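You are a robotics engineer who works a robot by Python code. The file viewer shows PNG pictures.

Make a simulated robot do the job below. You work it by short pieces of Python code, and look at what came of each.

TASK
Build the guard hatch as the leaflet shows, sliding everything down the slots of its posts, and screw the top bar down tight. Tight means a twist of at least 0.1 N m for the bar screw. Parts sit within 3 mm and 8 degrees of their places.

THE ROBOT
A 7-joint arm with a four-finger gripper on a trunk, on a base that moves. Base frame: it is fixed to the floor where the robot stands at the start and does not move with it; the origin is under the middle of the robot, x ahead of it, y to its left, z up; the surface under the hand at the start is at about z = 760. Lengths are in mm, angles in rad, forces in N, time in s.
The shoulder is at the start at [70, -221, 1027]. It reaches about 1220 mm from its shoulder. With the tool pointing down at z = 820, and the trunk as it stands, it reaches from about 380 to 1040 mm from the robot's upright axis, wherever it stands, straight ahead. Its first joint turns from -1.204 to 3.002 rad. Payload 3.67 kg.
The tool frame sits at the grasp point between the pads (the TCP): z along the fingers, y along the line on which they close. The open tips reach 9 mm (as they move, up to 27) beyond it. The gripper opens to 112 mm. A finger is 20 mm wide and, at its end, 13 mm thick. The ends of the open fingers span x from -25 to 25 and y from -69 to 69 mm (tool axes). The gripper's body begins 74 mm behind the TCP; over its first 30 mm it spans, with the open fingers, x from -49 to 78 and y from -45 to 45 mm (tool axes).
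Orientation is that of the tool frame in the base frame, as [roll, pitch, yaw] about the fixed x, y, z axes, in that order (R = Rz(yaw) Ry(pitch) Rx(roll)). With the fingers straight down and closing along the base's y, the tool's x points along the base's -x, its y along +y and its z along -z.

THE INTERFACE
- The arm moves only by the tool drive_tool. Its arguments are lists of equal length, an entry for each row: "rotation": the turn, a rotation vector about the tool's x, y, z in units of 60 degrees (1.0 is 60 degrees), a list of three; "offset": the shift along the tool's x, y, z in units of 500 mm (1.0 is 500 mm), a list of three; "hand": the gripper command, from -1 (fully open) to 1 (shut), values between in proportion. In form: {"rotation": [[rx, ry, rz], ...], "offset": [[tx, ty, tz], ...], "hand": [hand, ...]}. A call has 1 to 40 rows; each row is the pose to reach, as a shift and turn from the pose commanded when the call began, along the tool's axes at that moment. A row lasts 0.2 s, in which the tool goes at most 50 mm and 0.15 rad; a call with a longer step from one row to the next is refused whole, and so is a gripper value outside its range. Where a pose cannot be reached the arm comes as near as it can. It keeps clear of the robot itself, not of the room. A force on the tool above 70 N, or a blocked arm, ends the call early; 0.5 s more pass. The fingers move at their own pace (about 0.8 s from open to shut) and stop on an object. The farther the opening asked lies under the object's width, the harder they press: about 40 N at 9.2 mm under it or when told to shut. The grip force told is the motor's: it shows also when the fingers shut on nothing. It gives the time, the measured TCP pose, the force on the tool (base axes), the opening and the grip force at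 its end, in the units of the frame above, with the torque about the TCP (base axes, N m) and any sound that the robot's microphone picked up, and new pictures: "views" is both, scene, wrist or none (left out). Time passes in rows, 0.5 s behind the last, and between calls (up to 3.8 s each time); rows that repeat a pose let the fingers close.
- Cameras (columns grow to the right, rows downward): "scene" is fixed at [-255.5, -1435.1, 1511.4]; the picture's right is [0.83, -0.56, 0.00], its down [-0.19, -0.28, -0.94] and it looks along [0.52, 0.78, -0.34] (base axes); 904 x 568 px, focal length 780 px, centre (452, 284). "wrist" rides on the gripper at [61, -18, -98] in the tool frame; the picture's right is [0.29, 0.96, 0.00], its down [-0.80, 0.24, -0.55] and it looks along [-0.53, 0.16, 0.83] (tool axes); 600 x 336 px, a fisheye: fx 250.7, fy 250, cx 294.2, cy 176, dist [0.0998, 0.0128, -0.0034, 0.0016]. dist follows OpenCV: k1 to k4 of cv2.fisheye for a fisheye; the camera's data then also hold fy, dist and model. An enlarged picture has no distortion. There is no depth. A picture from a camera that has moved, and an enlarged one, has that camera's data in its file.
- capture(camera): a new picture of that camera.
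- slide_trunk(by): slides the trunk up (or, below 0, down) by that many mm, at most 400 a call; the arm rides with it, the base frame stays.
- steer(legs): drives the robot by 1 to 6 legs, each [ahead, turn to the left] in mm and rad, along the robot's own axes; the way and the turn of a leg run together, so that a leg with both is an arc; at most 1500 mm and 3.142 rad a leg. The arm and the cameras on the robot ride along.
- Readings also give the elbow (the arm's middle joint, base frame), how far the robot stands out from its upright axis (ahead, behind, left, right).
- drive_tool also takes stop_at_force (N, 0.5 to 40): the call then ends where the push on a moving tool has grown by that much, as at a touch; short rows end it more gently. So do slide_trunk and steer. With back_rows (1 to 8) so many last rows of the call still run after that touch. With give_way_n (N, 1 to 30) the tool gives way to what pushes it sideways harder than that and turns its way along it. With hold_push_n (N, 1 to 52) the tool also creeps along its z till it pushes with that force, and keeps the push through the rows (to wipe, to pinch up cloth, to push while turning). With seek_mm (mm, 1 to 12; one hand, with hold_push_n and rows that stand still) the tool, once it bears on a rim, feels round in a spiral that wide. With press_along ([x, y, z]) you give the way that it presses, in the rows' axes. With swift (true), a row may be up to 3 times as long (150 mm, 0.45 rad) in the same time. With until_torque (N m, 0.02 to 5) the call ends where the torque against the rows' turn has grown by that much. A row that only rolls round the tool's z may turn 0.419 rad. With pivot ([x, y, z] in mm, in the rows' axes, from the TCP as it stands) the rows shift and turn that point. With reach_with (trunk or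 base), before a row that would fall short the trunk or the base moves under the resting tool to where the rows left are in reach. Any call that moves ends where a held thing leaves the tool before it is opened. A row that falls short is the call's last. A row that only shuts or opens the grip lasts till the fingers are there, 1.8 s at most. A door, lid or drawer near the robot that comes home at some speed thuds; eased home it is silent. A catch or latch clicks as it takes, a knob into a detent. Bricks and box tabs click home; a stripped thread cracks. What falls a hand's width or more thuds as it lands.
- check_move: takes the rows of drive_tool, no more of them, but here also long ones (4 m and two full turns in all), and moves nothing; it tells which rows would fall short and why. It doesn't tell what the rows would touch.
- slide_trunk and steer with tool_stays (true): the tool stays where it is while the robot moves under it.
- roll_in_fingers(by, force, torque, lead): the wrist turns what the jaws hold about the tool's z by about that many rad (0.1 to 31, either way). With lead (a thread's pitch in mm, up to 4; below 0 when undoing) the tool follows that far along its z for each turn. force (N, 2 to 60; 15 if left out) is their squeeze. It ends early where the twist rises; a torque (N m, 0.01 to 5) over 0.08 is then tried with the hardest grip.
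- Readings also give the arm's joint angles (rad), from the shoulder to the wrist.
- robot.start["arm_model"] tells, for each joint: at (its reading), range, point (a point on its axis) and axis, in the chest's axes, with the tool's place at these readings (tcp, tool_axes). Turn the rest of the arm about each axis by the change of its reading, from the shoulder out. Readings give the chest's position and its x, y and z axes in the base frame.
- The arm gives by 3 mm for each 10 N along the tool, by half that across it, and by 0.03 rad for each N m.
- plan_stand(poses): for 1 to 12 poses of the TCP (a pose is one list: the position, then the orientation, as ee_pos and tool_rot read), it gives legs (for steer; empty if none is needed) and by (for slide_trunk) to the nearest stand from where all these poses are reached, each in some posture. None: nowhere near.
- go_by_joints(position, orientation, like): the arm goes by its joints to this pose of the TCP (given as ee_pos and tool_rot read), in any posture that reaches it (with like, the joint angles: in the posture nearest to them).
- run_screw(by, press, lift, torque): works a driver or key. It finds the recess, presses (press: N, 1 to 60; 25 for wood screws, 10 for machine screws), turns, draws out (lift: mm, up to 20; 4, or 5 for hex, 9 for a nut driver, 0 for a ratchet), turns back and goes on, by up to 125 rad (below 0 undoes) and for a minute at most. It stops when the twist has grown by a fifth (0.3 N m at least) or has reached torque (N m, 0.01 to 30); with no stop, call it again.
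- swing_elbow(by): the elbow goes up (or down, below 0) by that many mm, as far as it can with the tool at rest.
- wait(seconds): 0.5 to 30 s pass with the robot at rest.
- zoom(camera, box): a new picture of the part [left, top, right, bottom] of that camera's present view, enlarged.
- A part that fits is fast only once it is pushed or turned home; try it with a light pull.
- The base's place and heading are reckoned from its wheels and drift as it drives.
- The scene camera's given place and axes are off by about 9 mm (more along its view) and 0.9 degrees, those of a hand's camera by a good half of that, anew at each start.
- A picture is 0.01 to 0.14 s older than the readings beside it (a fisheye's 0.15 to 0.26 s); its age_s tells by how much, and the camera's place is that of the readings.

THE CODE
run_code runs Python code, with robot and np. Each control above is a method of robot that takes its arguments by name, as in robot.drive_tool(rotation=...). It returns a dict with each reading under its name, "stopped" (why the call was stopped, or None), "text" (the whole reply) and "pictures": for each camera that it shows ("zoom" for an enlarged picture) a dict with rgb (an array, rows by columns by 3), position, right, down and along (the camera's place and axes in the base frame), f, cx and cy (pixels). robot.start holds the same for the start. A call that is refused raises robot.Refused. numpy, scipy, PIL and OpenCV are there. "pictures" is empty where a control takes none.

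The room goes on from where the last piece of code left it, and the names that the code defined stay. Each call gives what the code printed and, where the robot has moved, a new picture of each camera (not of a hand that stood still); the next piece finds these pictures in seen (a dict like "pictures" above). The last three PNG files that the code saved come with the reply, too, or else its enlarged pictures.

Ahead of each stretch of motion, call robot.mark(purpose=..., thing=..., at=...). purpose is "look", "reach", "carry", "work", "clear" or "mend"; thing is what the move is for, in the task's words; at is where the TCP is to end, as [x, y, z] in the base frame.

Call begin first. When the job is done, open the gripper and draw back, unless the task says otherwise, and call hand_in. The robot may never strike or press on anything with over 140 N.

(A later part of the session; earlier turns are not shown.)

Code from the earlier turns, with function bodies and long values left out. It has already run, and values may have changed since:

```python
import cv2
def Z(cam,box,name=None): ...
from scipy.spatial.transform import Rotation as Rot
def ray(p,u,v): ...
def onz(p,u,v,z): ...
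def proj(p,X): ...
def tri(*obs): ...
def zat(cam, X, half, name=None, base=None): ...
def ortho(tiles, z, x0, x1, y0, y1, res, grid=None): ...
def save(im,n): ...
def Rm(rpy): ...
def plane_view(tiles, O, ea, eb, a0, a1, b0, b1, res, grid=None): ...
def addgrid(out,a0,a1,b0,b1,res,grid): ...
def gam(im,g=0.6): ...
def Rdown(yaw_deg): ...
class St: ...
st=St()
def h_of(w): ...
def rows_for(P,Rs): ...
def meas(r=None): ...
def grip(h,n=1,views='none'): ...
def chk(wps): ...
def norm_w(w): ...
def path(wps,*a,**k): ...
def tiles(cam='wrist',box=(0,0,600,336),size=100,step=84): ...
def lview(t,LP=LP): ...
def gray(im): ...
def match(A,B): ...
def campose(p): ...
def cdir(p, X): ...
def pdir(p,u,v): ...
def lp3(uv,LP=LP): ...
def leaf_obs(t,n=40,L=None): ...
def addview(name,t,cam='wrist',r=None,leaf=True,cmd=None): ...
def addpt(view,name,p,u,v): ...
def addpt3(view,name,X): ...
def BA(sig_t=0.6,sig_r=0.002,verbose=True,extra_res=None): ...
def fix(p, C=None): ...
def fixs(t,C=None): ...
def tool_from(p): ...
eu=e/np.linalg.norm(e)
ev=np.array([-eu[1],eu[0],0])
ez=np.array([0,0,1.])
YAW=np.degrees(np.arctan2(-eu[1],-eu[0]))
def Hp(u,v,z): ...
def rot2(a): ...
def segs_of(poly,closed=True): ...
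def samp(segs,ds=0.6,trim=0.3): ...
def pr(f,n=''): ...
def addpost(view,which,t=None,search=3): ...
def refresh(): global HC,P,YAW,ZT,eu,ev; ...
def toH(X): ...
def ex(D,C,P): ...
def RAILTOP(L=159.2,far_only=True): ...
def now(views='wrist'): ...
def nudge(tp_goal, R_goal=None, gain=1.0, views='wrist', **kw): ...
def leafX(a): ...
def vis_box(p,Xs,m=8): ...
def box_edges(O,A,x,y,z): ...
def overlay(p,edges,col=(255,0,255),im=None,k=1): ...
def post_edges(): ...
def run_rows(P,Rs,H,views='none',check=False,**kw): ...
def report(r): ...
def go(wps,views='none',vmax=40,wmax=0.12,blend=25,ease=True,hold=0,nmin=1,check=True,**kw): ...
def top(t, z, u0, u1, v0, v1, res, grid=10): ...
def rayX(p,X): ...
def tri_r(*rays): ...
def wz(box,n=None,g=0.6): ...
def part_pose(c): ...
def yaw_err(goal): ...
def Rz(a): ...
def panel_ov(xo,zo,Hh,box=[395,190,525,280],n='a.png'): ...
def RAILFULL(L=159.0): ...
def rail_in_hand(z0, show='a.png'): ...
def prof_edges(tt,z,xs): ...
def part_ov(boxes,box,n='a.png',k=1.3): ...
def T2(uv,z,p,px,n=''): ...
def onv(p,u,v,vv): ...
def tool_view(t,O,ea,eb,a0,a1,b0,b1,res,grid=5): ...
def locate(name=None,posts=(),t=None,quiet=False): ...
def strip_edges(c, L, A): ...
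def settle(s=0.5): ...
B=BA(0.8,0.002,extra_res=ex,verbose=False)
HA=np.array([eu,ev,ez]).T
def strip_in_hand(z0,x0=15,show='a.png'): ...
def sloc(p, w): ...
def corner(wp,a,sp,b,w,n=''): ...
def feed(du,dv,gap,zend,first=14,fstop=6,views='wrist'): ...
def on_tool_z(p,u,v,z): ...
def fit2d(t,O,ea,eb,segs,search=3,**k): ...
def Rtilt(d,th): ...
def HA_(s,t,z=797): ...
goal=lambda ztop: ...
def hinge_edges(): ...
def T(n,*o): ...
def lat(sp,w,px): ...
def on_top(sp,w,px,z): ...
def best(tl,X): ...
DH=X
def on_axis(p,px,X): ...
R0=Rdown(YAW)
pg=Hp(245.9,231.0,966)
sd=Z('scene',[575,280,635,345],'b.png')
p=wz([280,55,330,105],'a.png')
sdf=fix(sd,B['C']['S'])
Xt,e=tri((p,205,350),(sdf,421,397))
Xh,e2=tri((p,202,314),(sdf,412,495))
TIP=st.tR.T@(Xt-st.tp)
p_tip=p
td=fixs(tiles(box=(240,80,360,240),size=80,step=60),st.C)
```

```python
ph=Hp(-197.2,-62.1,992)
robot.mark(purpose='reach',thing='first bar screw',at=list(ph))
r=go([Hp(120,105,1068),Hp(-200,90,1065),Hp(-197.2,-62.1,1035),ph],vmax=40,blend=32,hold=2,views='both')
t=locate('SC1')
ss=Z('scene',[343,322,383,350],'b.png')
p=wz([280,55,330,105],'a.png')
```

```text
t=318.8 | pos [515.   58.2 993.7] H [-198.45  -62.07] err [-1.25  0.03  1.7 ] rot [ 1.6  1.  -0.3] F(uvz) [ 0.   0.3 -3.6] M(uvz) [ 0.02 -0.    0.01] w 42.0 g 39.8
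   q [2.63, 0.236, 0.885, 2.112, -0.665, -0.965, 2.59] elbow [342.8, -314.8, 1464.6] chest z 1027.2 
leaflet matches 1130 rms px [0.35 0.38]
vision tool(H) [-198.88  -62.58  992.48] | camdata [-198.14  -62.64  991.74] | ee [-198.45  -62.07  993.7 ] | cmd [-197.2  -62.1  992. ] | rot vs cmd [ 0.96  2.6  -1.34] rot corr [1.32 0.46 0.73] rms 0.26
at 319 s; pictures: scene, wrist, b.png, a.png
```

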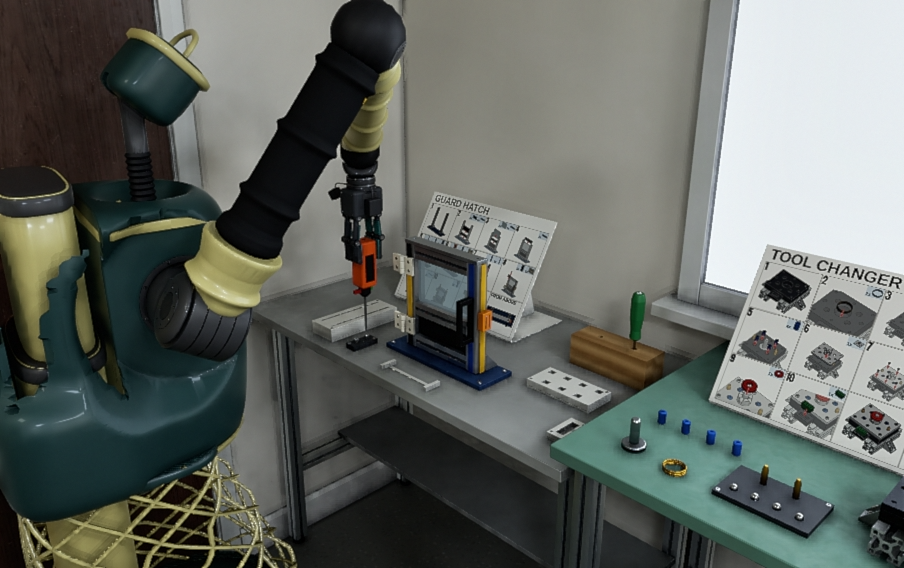

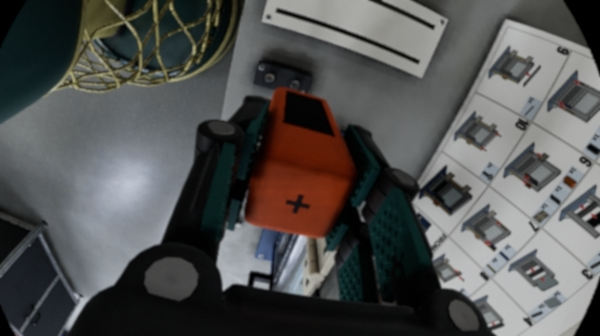

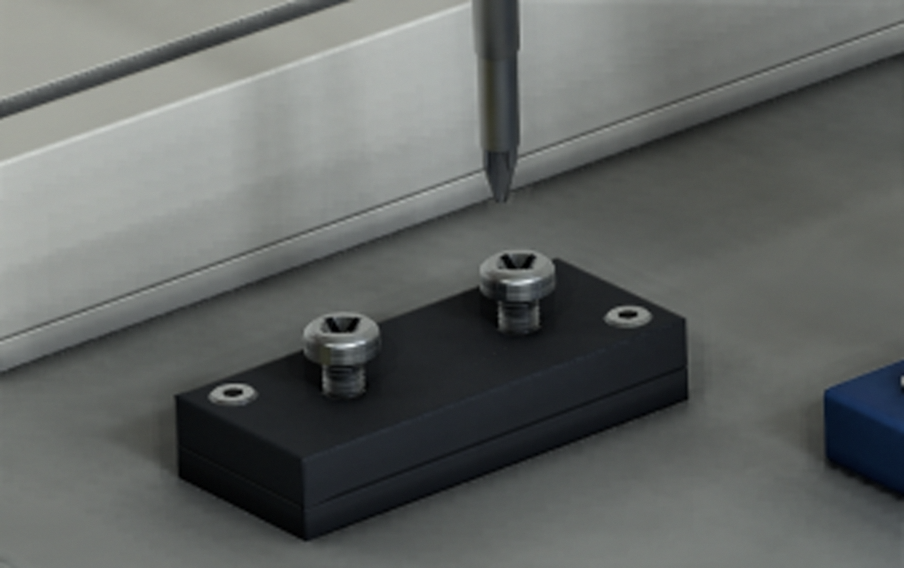

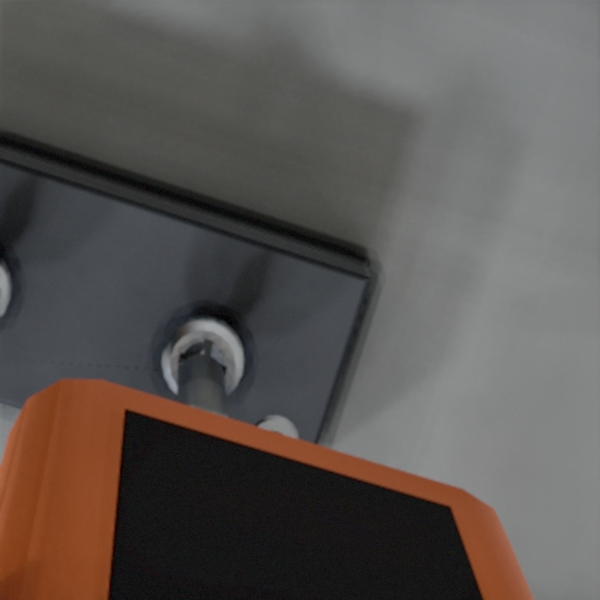

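```python
ssf=fix(ss,B['C']['S'])
Xt,e=tri((p,205,350),(ssf,502,201));Xs,e2=tri((p,203,361),(ssf,517,260))
print('tip',toH(Xt),e,'screw',toH(Xs),e2,'tip-screw',toH(Xt)-toH(Xs),'tip in tool',st.tR.T@(Xt-st.tp))
```

```text
tip [-198.64  -64.05  789.15] [0.51, 0.51] screw [-195.67  -63.65  780.69] [0.21, 0.21] tip-screw [-2.97 -0.4   8.46] tip in tool [ -0.76  -1.67 203.33]
at 319 s; pictures: none, as the robot has not moved
```

```python
robot.mark(purpose='reach',thing='first bar screw',at=list(st.p+2.6*eu+0.3*ev-3*ez))
r=go([st.p+2.6*eu+0.3*ev-3*ez],vmax=3,ease=False,hold=2,views='wrist')
t=locate('SC2')
ss=Z('scene',[343,322,383,350],'b.png')
p=wz([280,55,330,105],'a.png')
```

```text
t=319.7 | pos [513.9  55.4 990.1] H [-195.88  -63.64] err [-1.28 -1.84  1.1 ] rot [ 1.6  1.  -0.3] F(uvz) [-0.1 -0.6 -3.3] M(uvz) [0.   0.   0.03] w 42.0 g 39.5
   q [2.627, 0.237, 0.878, 2.117, -0.668, -0.958, 2.587] elbow [341.9, -314.9, 1465.5] chest z 1027.2 
leaflet matches 1146 rms px [0.36 0.4 ]
vision tool(H) [-195.48  -61.92  988.62] | camdata [-195.22  -61.79  989.04] | ee [-195.88  -63.64  990.1 ] | cmd [-194.6  -61.8  989. ] | rot vs cmd [-0.07  2.48 -1.03] rot corr [ 1.52  0.74 -0.04] rms 0.28
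at 320 s; pictures: scene, wrist, b.png, a.png
```

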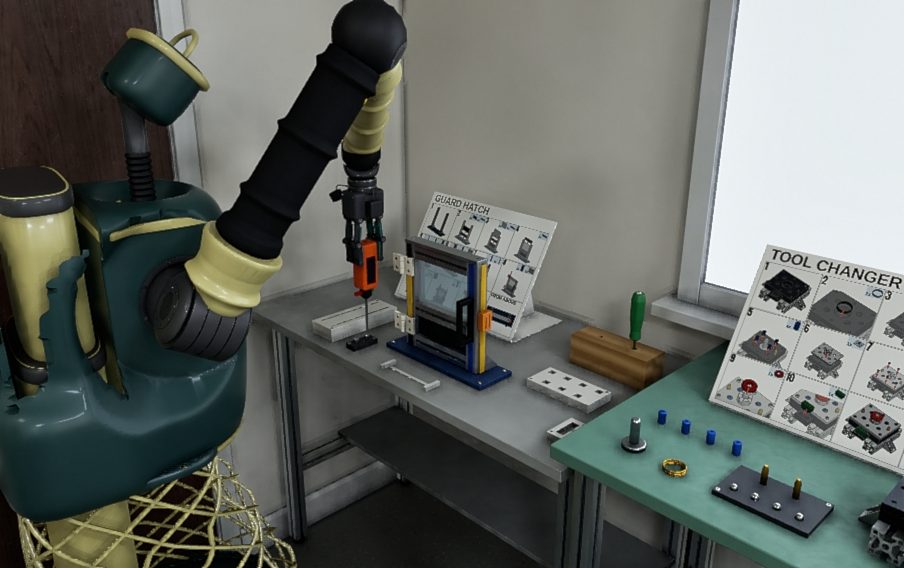

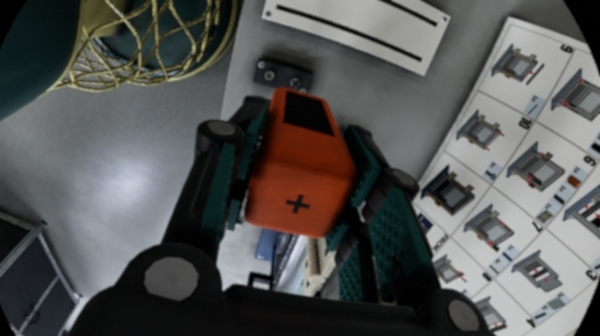

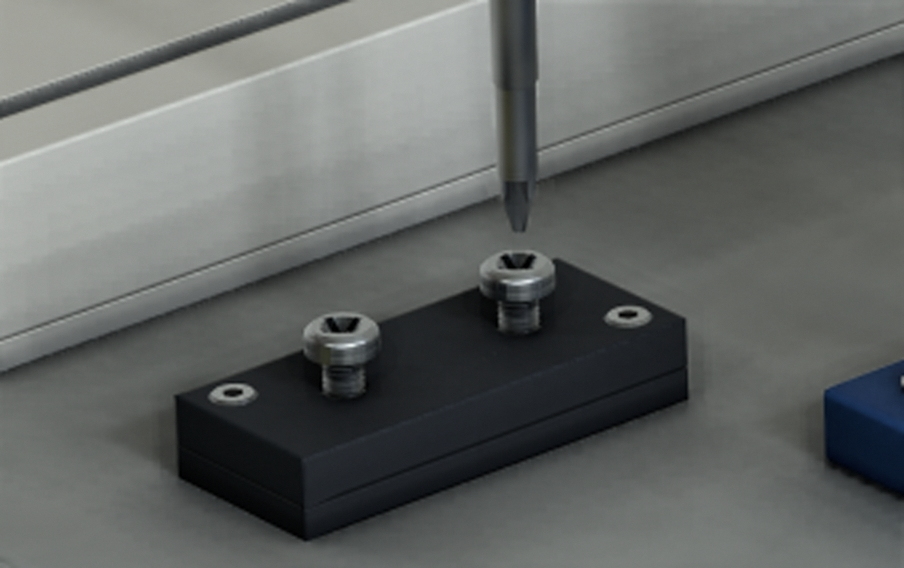

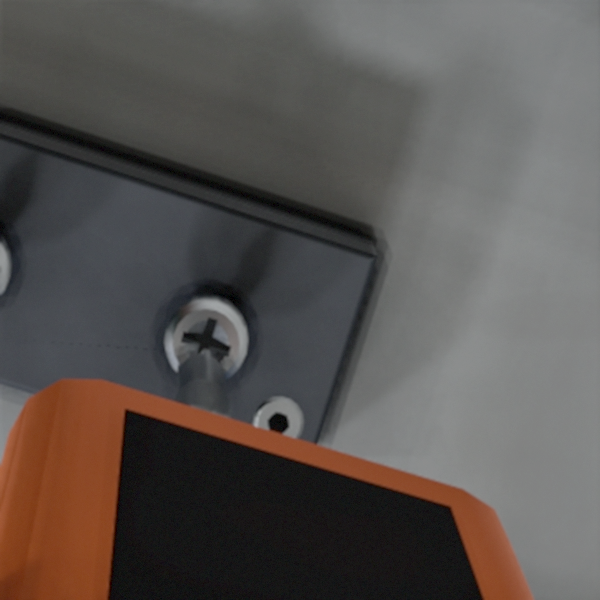

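```python
def resync(r):
    st.last=r;m=meas(r);print(r['text'])
    return m
robot.mark(purpose='work',thing='first bar screw onto the magnetic bit',at=list(st.p+12*ez))
pre=(st.p.copy(),st.R.copy(),meas())
r=robot.run_screw(by=1.0,press=6,lift=20)
m=resync(r)
print('moved',toH(m[0])-toH(pre[2][0]),'rot',Rot.from_matrix(m[1]@pre[2][1].T).as_rotvec())
ss=Z('scene',[338,312,388,350],'b.png')
```

```text
clock: 410.3
ee_pos: [512.3, 54.8, 1020.1]
tool_rot: [3.125, 0.006, 2.897]
ft_force: [-0.6, -0.8, -4.1]
mean force: [0.08, -0.11, -3.37]
moment: [0.01, 0.0, -0.01]
width: 42.0
grasp_force: 39.7
joint angles: [2.866, 0.066, 0.679, 2.107, -0.288, -0.86, 1.082]
elbow: [237.3, -231.3, 1522.2]
trunk travel left (down, up): [-477.0, 363.0]
robot x, y, heading: [2.1, -2.3, -0.002]
stands out: [578.0, 280.0, 300.0, 325.0]
chest position: [-0.4, -0.2, 1027.0]
chest axes: [[1.0, 0.0, -0.0003], [0.0, 1.0, 0.0002], [0.0003, -0.0002, 1.0]]
turned: 0.0
stopped: nothing hangs on the bit
moved [ 0.31 -1.68 30.  ] rot [ 0.01 -0.02  1.15]
at 410 s; pictures: scene, wrist, b.png
```

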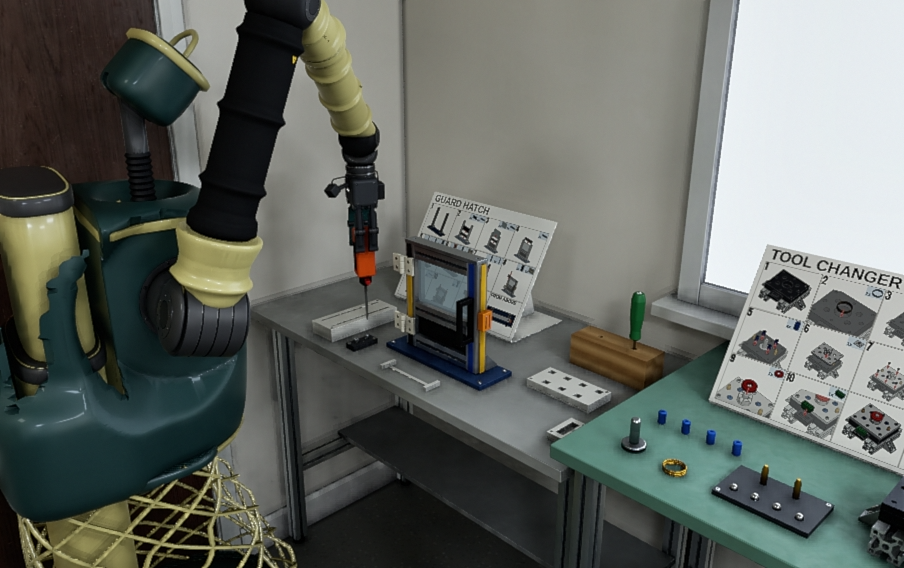

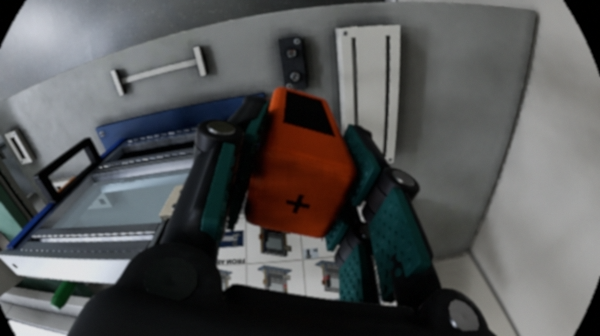

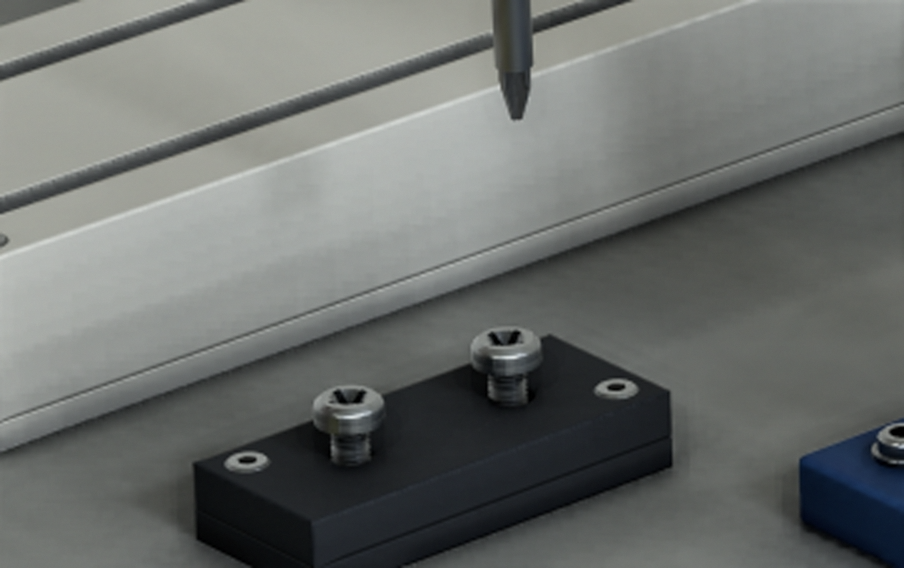

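```python
print({k:v for k,v in r.items() if k not in('pictures','text')})
st.last=dict(r);st.last['pictures']={'wrist':seen['wrist']}
pw=seen['wrist'];tp,tR=tool_from(fix(pw));st.tp,st.tR=tp,tR;st.C=campose(fix(pw))
print(toH(tp),toH(tp+tR@TIP),'tilt',HA.T@tR[:,2])
p=wz([275,45,325,95],'a.png')
s1=Z('scene',[360,312,376,324],'b.png')
tw=fixs([Z('wrist',[275,45,317,87]),Z('wrist',[272,30,314,72])],st.C)
save(gam(top(tw,780.7,-215,-175,-110,-50,0.08,5),0.8),'c.png')
```

```text
{'stopped': 'nothing hangs on the bit', 'clock': 410.3, 'ee_pos': [512.3, 54.8, 1020.1], 'tool_rot': [3.125, 0.006, 2.897], 'ft_force': [-0.6, -0.8, -4.1], 'mean force': [0.08, -0.11, -3.37], 'moment': [0.01, 0.0, -0.01], 'width': 42.0, 'grasp_force': 39.7, 'joint angles': [2.866, 0.066, 0.679, 2.107, -0.288, -0.86, 1.082], 'elbow': [237.3, -231.3, 1522.2], 'trunk travel left (down, up)': [-477.0, 363.0], 'robot x, y, heading': [2.1, -2.3, -0.002], 'stands out': [578.0, 280.0, 300.0, 325.0], 'chest position': [-0.4, -0.2, 1027.0], 'chest axes': [[1.0, 0.0, -0.0003], [0.0, 1.0, 0.0002], [0.0003, -0.0002, 1.0]], 'turned': 0.0}
[-194.35  -65.46 1020.44] [-195.36  -62.75  817.03] tilt [-0.01  0.01 -1.  ]
at 410 s; pictures: a.png, b.png, c.png
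```

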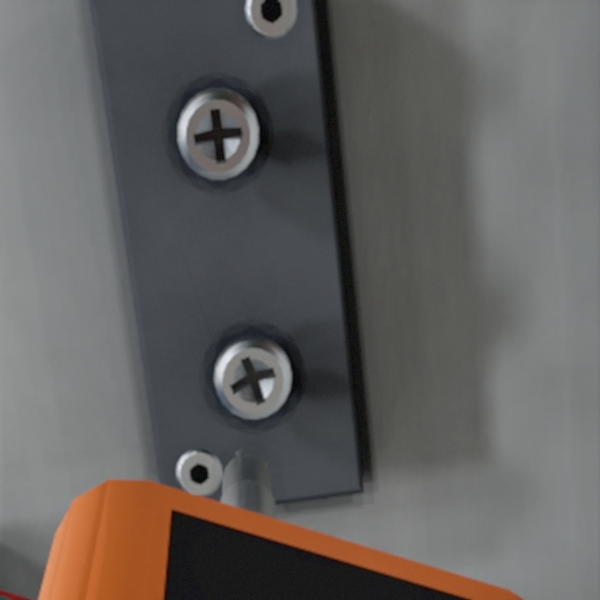

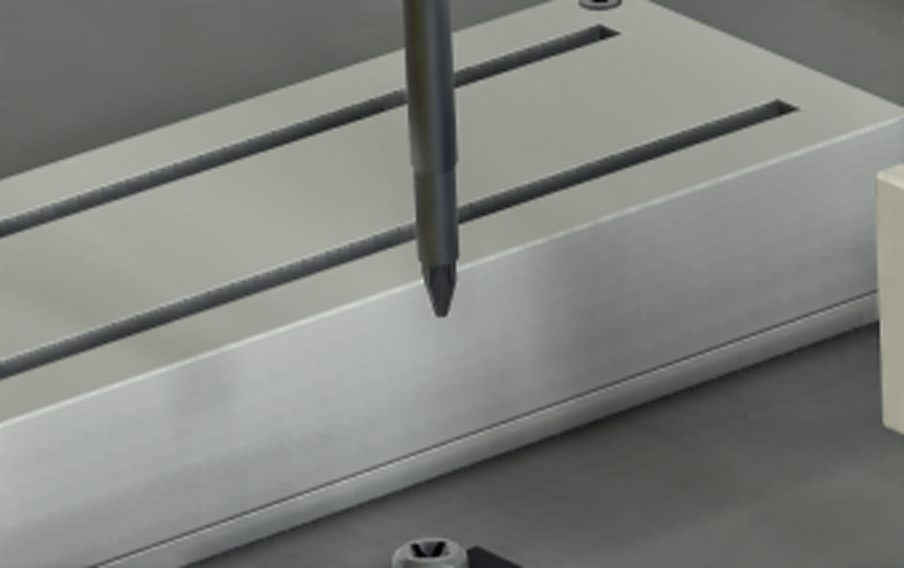

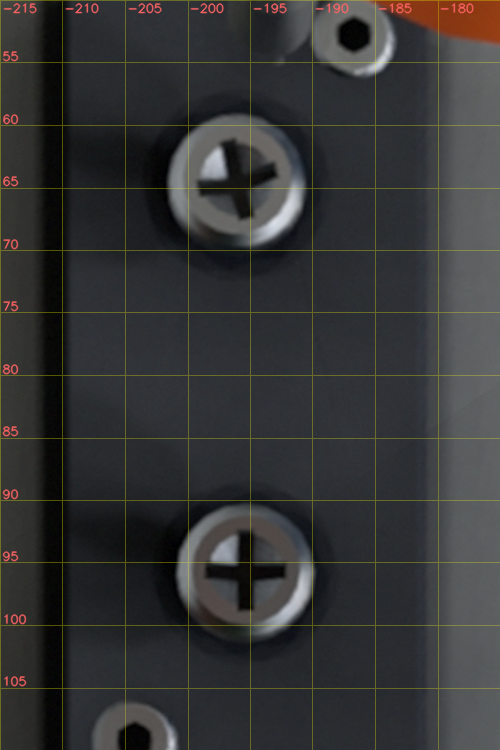

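```python
def crop(pic,cx,cy,r,k,g=0.55):
    a=pic['rgb'][int(cy-r):int(cy+r),int(cx-r):int(cx+r)];return gam(cv2.resize(a,None,fx=k,fy=k,interpolation=cv2.INTER_CUBIC),g)
ims=[crop(s1,440,285,45,5),crop(ss,515,90,45,5)]
ims.append(crop(sdf,422,375,45,5))
ims.append(crop(ssf,502,175,45,5))
save(np.vstack([np.hstack(ims[:2]),np.hstack(ims[2:])]),'a.png')
save(np.hstack([crop(p,248,478,45,5),crop(p_tip,203,375,45,5)]),'b.png')
```

```text
at 410 s; pictures: a.png, b.png
```

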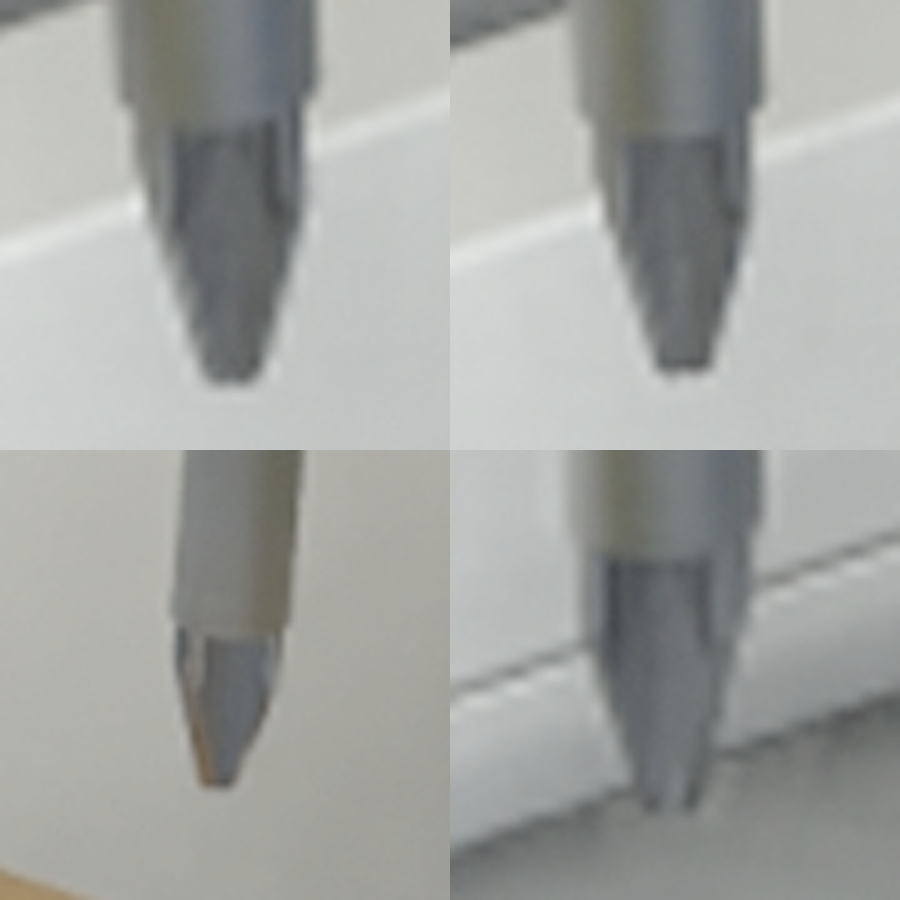

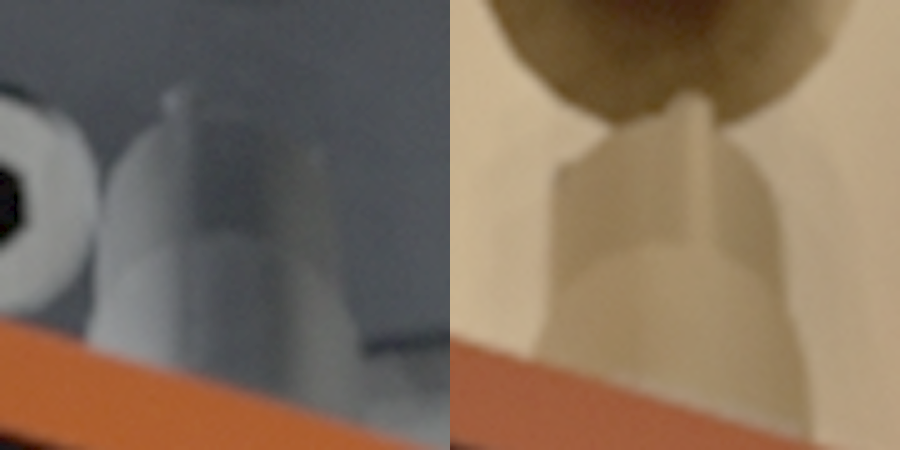

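```python
p=wz([280,55,330,105],'a.png')
s1f=fix(s1,B['C']['S'])
Xt,e=tri((p,201.3,362.2),(s1f,442,316));print('tip',toH(Xt),e,st.tR.T@(Xt-st.tp))
im=overlay(p,[(Xt,Xt-8*st.tR[:,2])],(255,0,255),gam(p['rgb'],0.5));save(cv2.resize(im[230:430,110:310],None,fx=4,fy=4,interpolation=cv2.INTER_CUBIC),'b.png')
```

```text
tip [-194.62  -61.69  817.09] [0.01, 0.01] [ -2.05  -2.11 203.36]
at 410 s; pictures: a.png, b.png
```

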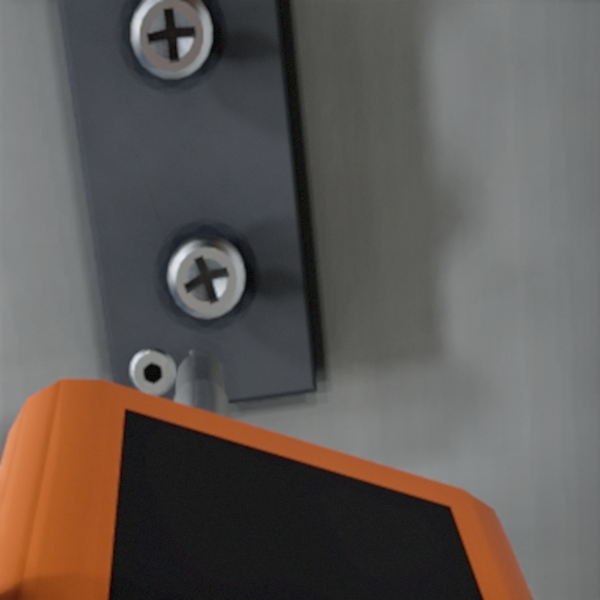

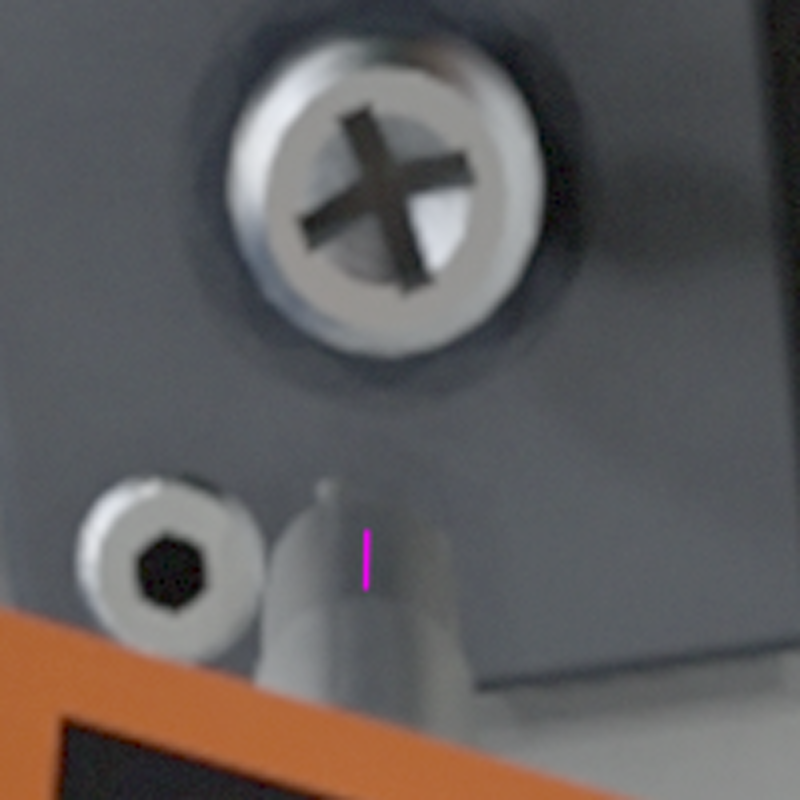

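```python
TIP=np.array([-2.05,-2.11,203.4]);AX=TIP-np.array([-1.1,0.2,-17]);AX/=np.linalg.norm(AX)
st.p,st.R=meas(r)[0].copy(),meas(r)[1].copy();st.hand=1
def upright(R):
    a=R@AX;w=np.cross(a,-ez);return Rot.from_rotvec(w).as_matrix()
def tip_move(d,dR=np.eye(3)):
    tipc=st.p+st.R@TIP;Rn=dR@st.R;return tipc+d-Rn@TIP,Rn
dR=upright(st.tR);print('lean mrad',Rot.from_matrix(dR).as_rotvec()*1000)
pn,Rn=tip_move(-1.0*eu-2.3*ev-32.5*ez,dR)
robot.mark(purpose='mend',thing='first bar screw onto the magnetic bit',at=list(pn-7*ez))
r=go([(pn,Rn,1)],vmax=12,hold=2,views='wrist')
now();st.C=campose(fix(st.last['pictures']['wrist']))
ss=Z('scene',[343,322,383,350],'b.png')
p=wz([280,55,330,105],'a.png')
```

```text
lean mrad [-5.81 12.39  0.  ]
t=411.8 | pos [514.5  56.2 989.4] H [-196.56  -62.91] err [0.73 2.02 1.77] rot [ 2.5  4.  -2. ] F(uvz) [ 0.2  0.2 -3.2] M(uvz) [-0.   -0.01  0.01] w 42.0 g 39.7
   q [2.826, 0.038, 0.663, 2.119, -0.291, -0.808, 1.082] elbow [260.1, -221.2, 1514.5] chest z 1027.1 
tool(H) [-195.5   -62.8   988.04] err vs cmd (uvz) [1.79 2.13 0.41] rot err uvz mrad [-1.26  4.09 -2.32]
at 412 s; pictures: scene, wrist, b.png, a.png
```

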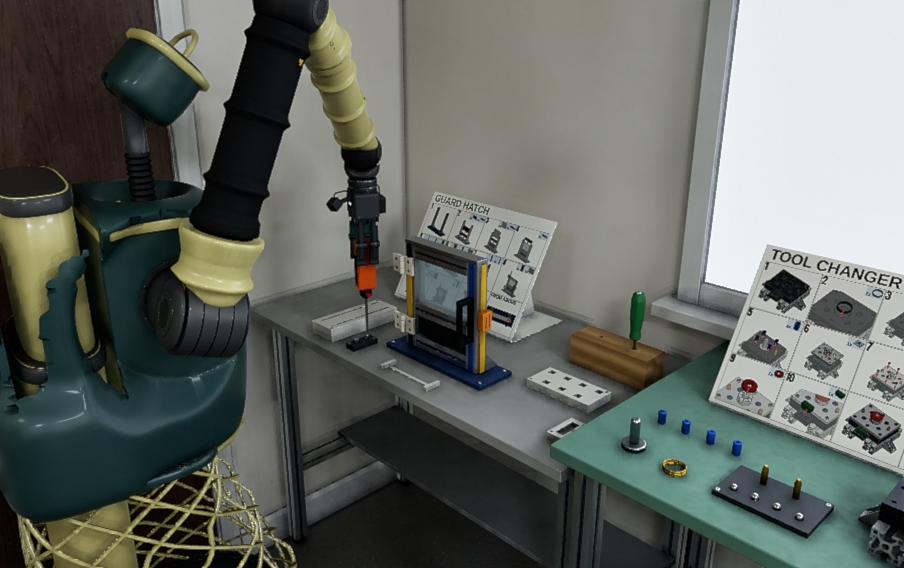

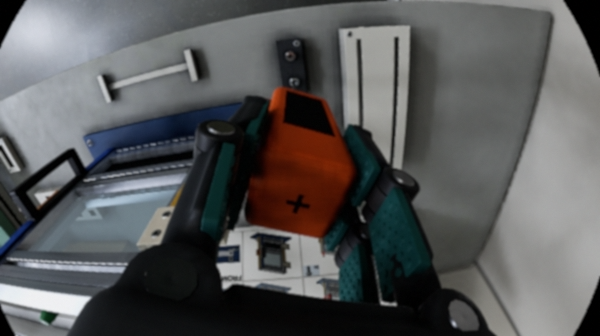

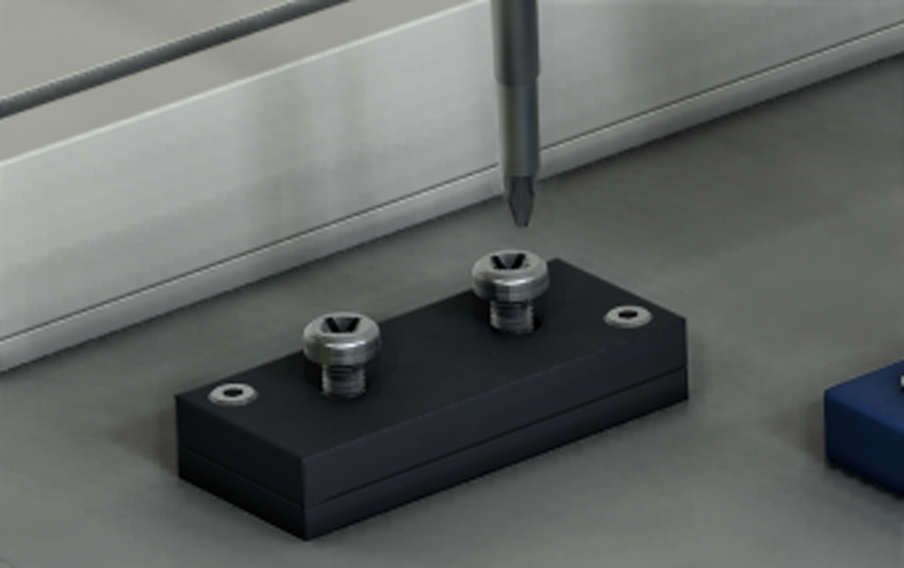

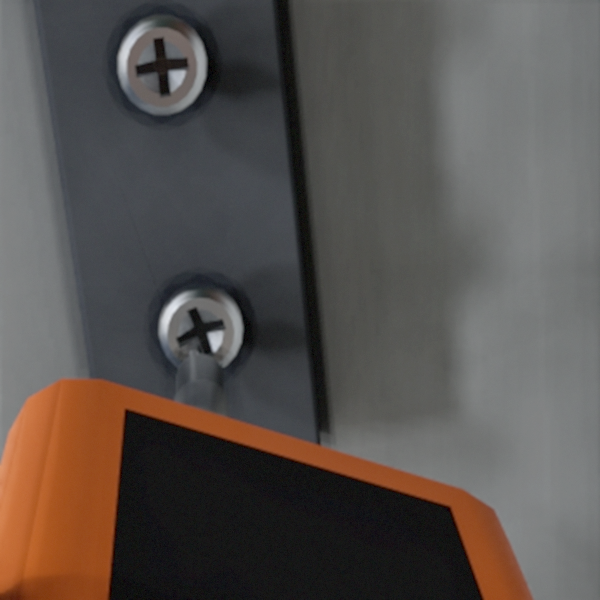

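```python
ssf=fix(ss,B['C']['S'])
Xt,e=tri((p,201.3,362.2),(ssf,522,225));Xs,e2=tri((p,201,333),(ssf,510,260));X2,e3=tri((p,162,68),(ssf,342,323))
print('tip',toH(Xt),e,'screw',toH(Xs),e2,'screw2',toH(X2),e3,'tip-screw',toH(Xt)-toH(Xs),'tip in tool',st.tR.T@(Xt-st.tp))
```

```text
tip [-195.43  -62.48  786.  ] [0.05, 0.05] screw [-195.68  -64.89  781.07] [0.2, 0.2] screw2 [-195.    -96.03  781.08] [0.19, 0.19] tip-screw [0.25 2.41 4.93] tip in tool [ -1.82  -2.19 202.02]
at 412 s; pictures: none, as the robot has not moved
```

```python
p_=st.p+0.1*eu-1.9*ev
r=go([p_-2*ez,p_-10*ez],vmax=1.6,ease=False,blend=0.1,hold=0,stop_at_force=3.5,views='wrist')
now();st.C=campose(fix(st.last['pictures']['wrist']))
ss=Z('scene',[343,322,383,350],'b.png')
p=wz([280,55,330,105],'a.png')
```

```text
t=413.9 | pos [513.8  56.5 981.7] H [-196.98  -63.55] err [0.21 3.29 0.  ] rot [-0.7  4.3 -2. ] F(uvz) [-1.2 -0.1 -3.2] M(uvz) [-0.05  0.02 -0.02] w 42.0 g 39.7
   q [2.82, 0.031, 0.66, 2.129, -0.291, -0.791, 1.084] elbow [259.5, -213.7, 1513.2] chest z 1027.0 ["stopped in row 7: the force on the tool changed by as much as was asked; the commanded pose now lies on the row's line, as far along as the tool got"]
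tool(H) [-197.11  -64.75  981.14] err vs cmd (uvz) [ 0.09  2.08 -0.56] rot err uvz mrad [-1.23  4.29 -2.08]
at 414 s; pictures: scene, wrist, b.png, a.png
```

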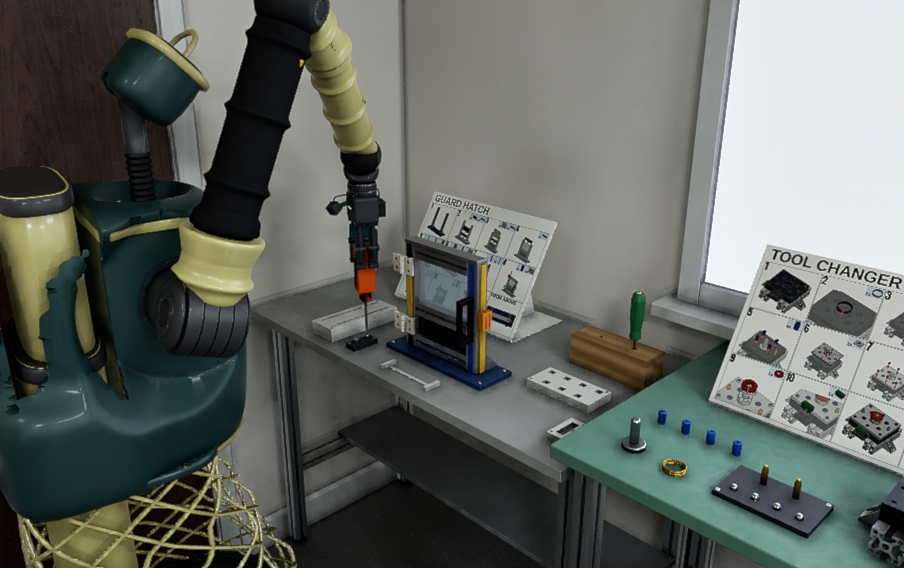

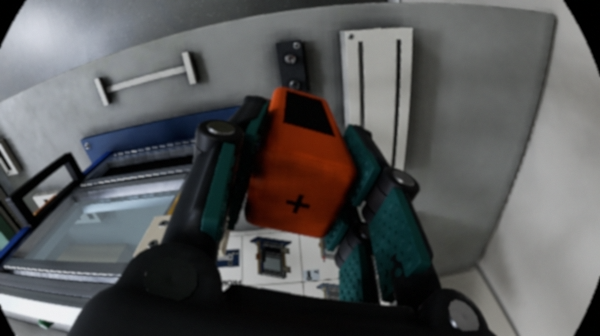

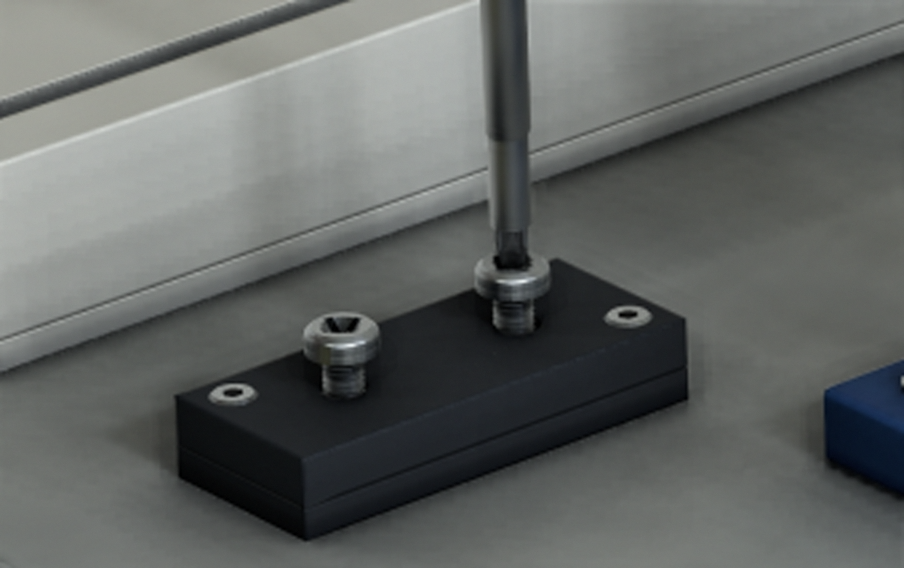

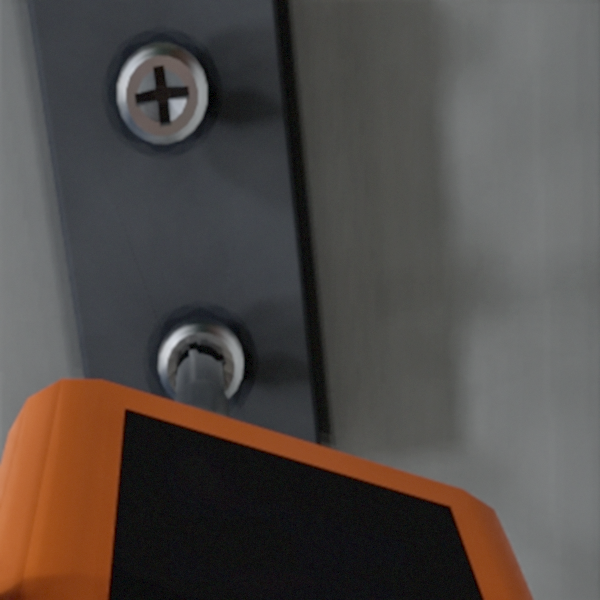

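```python
r=go([st.p+6*ez+0.3*eu+0.3*ev],vmax=1.5,ease=False,hold=1,views='wrist')
ss=Z('scene',[343,322,383,350],'b.png')
```

```text
t=415.2 | pos [512.5  55.1 987.3] H [-195.83  -65.07] err [ 1.06  1.46 -0.4 ] rot [-0.7  4.3 -2. ] F(uvz) [ 0.1  0.2 -3.4] M(uvz) [-0.01 -0.04 -0.02] w 42.0 g 39.5
   q [2.827, 0.035, 0.663, 2.124, -0.288, -0.803, 1.08] elbow [256.1, -218.3, 1514.5] chest z 1027.0
at 415 s; pictures: scene, wrist, b.png
```

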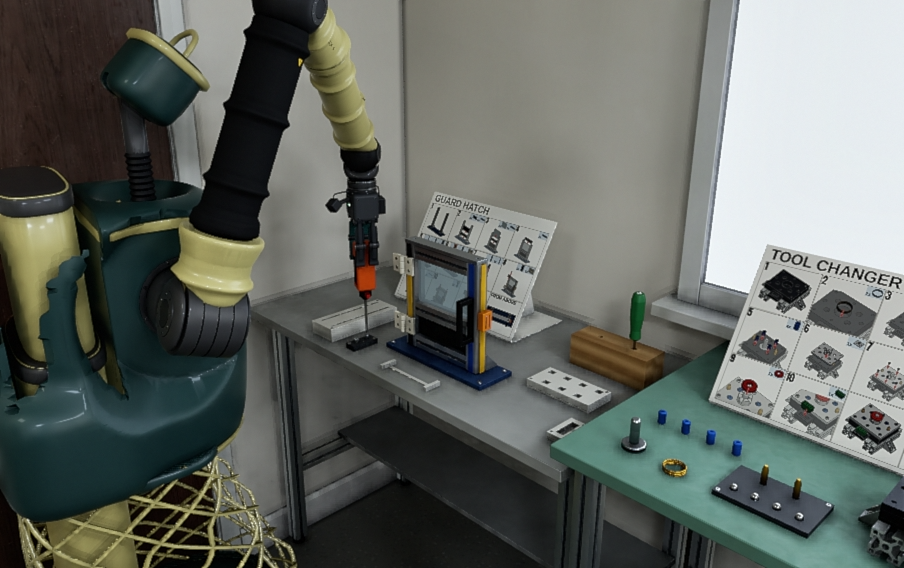

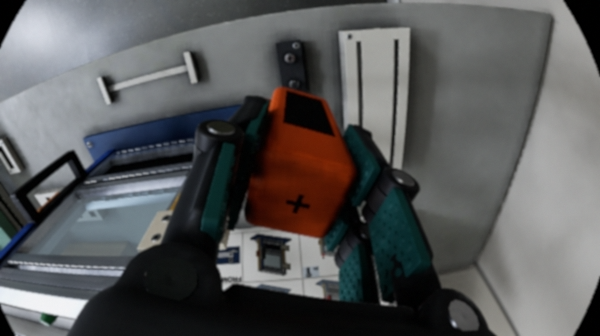

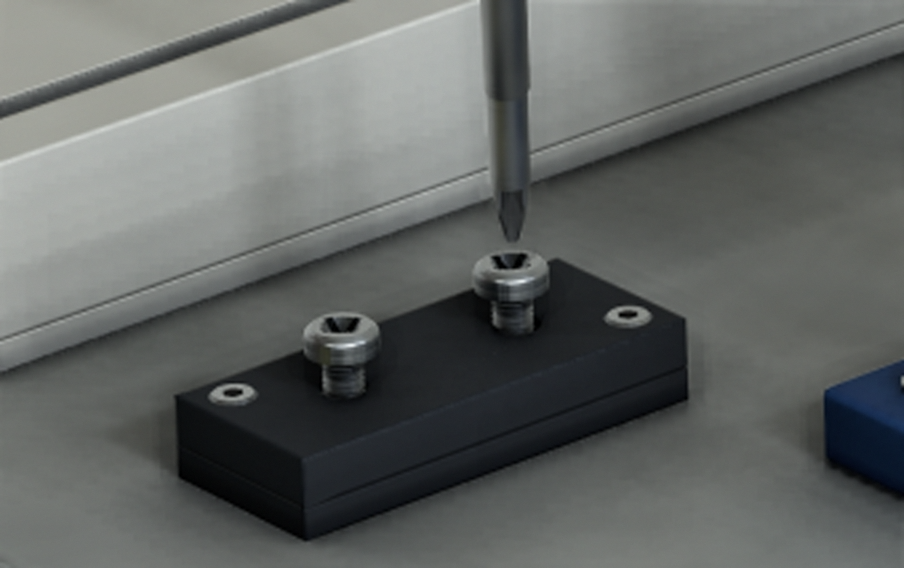

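```python
ph=Hp(244.3,229.0,1040)
robot.mark(purpose='mend',thing='electric screwdriver back to its block',at=list(Hp(244.3,229.0,966)))
r=go([(Hp(-198,-64,1030),st.R,1),(Hp(-202,90,1068),Rdown(YAW+25),1),(Hp(120,105,1072),R0,1),(Hp(244.3,229,1066),R0,1),(ph,R0,1)],vmax=40,blend=28,hold=2,views='both')
now();st.C=campose(fix(st.last['pictures']['wrist']))
sd=Z('scene',[585,310,625,345],'b.png')
p=wz([280,55,330,105],'a.png')
```

```text
t=420.1 | pos [ 880.3 -328.5 1041.6] H [246.11 230.08] err [1.81 1.08 1.6 ] rot [ 1.6  2.  -0.3] F(uvz) [ 0.5  0.6 -3.5] M(uvz) [ 0.01 -0.    0.  ] w 42.0 g 40.0
   q [2.464, 0.182, 0.038, 1.271, -0.176, -1.196, 1.379] elbow [417.1, -312.2, 1403.2] chest z 1026.5 
tool(H) [ 248.08  229.59 1040.09] err vs cmd (uvz) [3.78 0.59 0.09] rot err uvz mrad [ 1.9   0.32 -1.73]
at 420 s; pictures: scene, wrist, b.png, a.png
```

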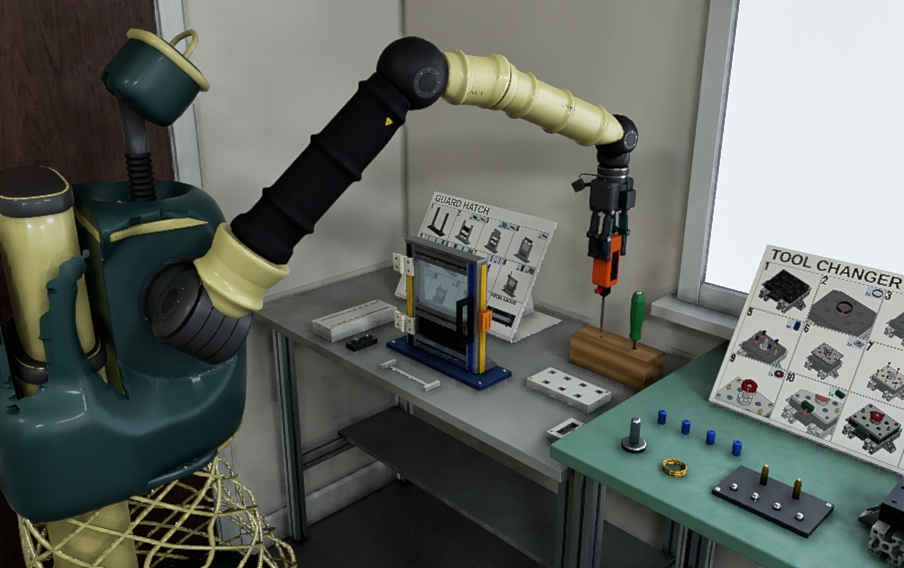

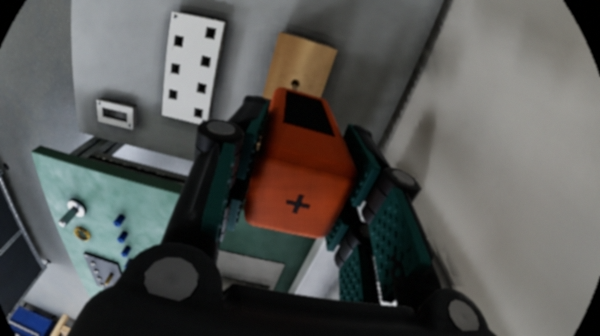

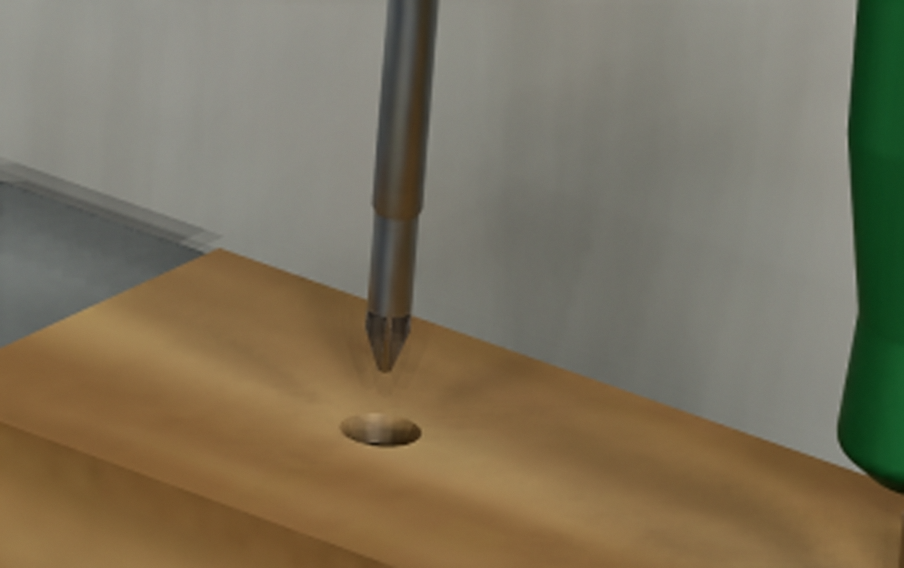

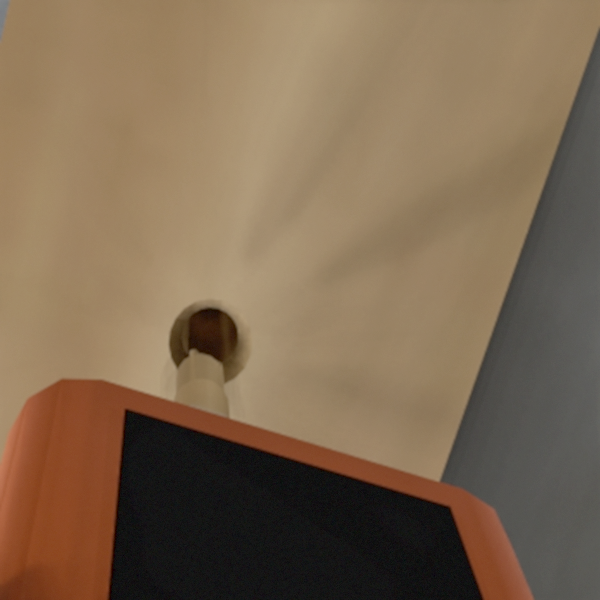

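```python
p_=st.p-0.9*eu+0.6*ev
r=go([p_-5*ez,p_-62*ez],vmax=16,blend=1,ease=True)
r=go([st.p-15*ez],vmax=3.5,ease=False,stop_at_force=3,views='scene')
sd=Z('scene',[560,225,680,365],'b.png')
```

```text
t=421.7 | pos [ 879.9 -328.6  977.9] H [246.14 229.67] err [ 2.74  0.07 -0.1 ] rot [ 6.6 -1.  -1.3] F(uvz) [-0.1 -0.4 -2.3] M(uvz) [ 0.17 -0.    0.02] w 42.0 g 39.6
   q [2.423, 0.188, 0.04, 1.332, -0.188, -1.086, 1.389] elbow [434.2, -317.9, 1385.7] chest z 1026.5 
t=423.3 | pos [ 880.2 -327.5  967.3] H [245.1  230.16] err [1.7  0.56 0.  ] rot [-0.4 -1.  -1.3] F(uvz) [ 1.2  1.1 -3.4] M(uvz) [ 0.16 -0.06  0.01] w 42.0 g 39.9
   q [2.409, 0.185, 0.038, 1.332, -0.187, -1.079, 1.389] elbow [439.4, -317.7, 1384.2] chest z 1026.4 ["stopped in row 5: the force on the tool changed by as much as was asked; the commanded pose now lies on the row's line, as far along as the tool got"]
at 423 s; pictures: scene, wrist, b.png
```

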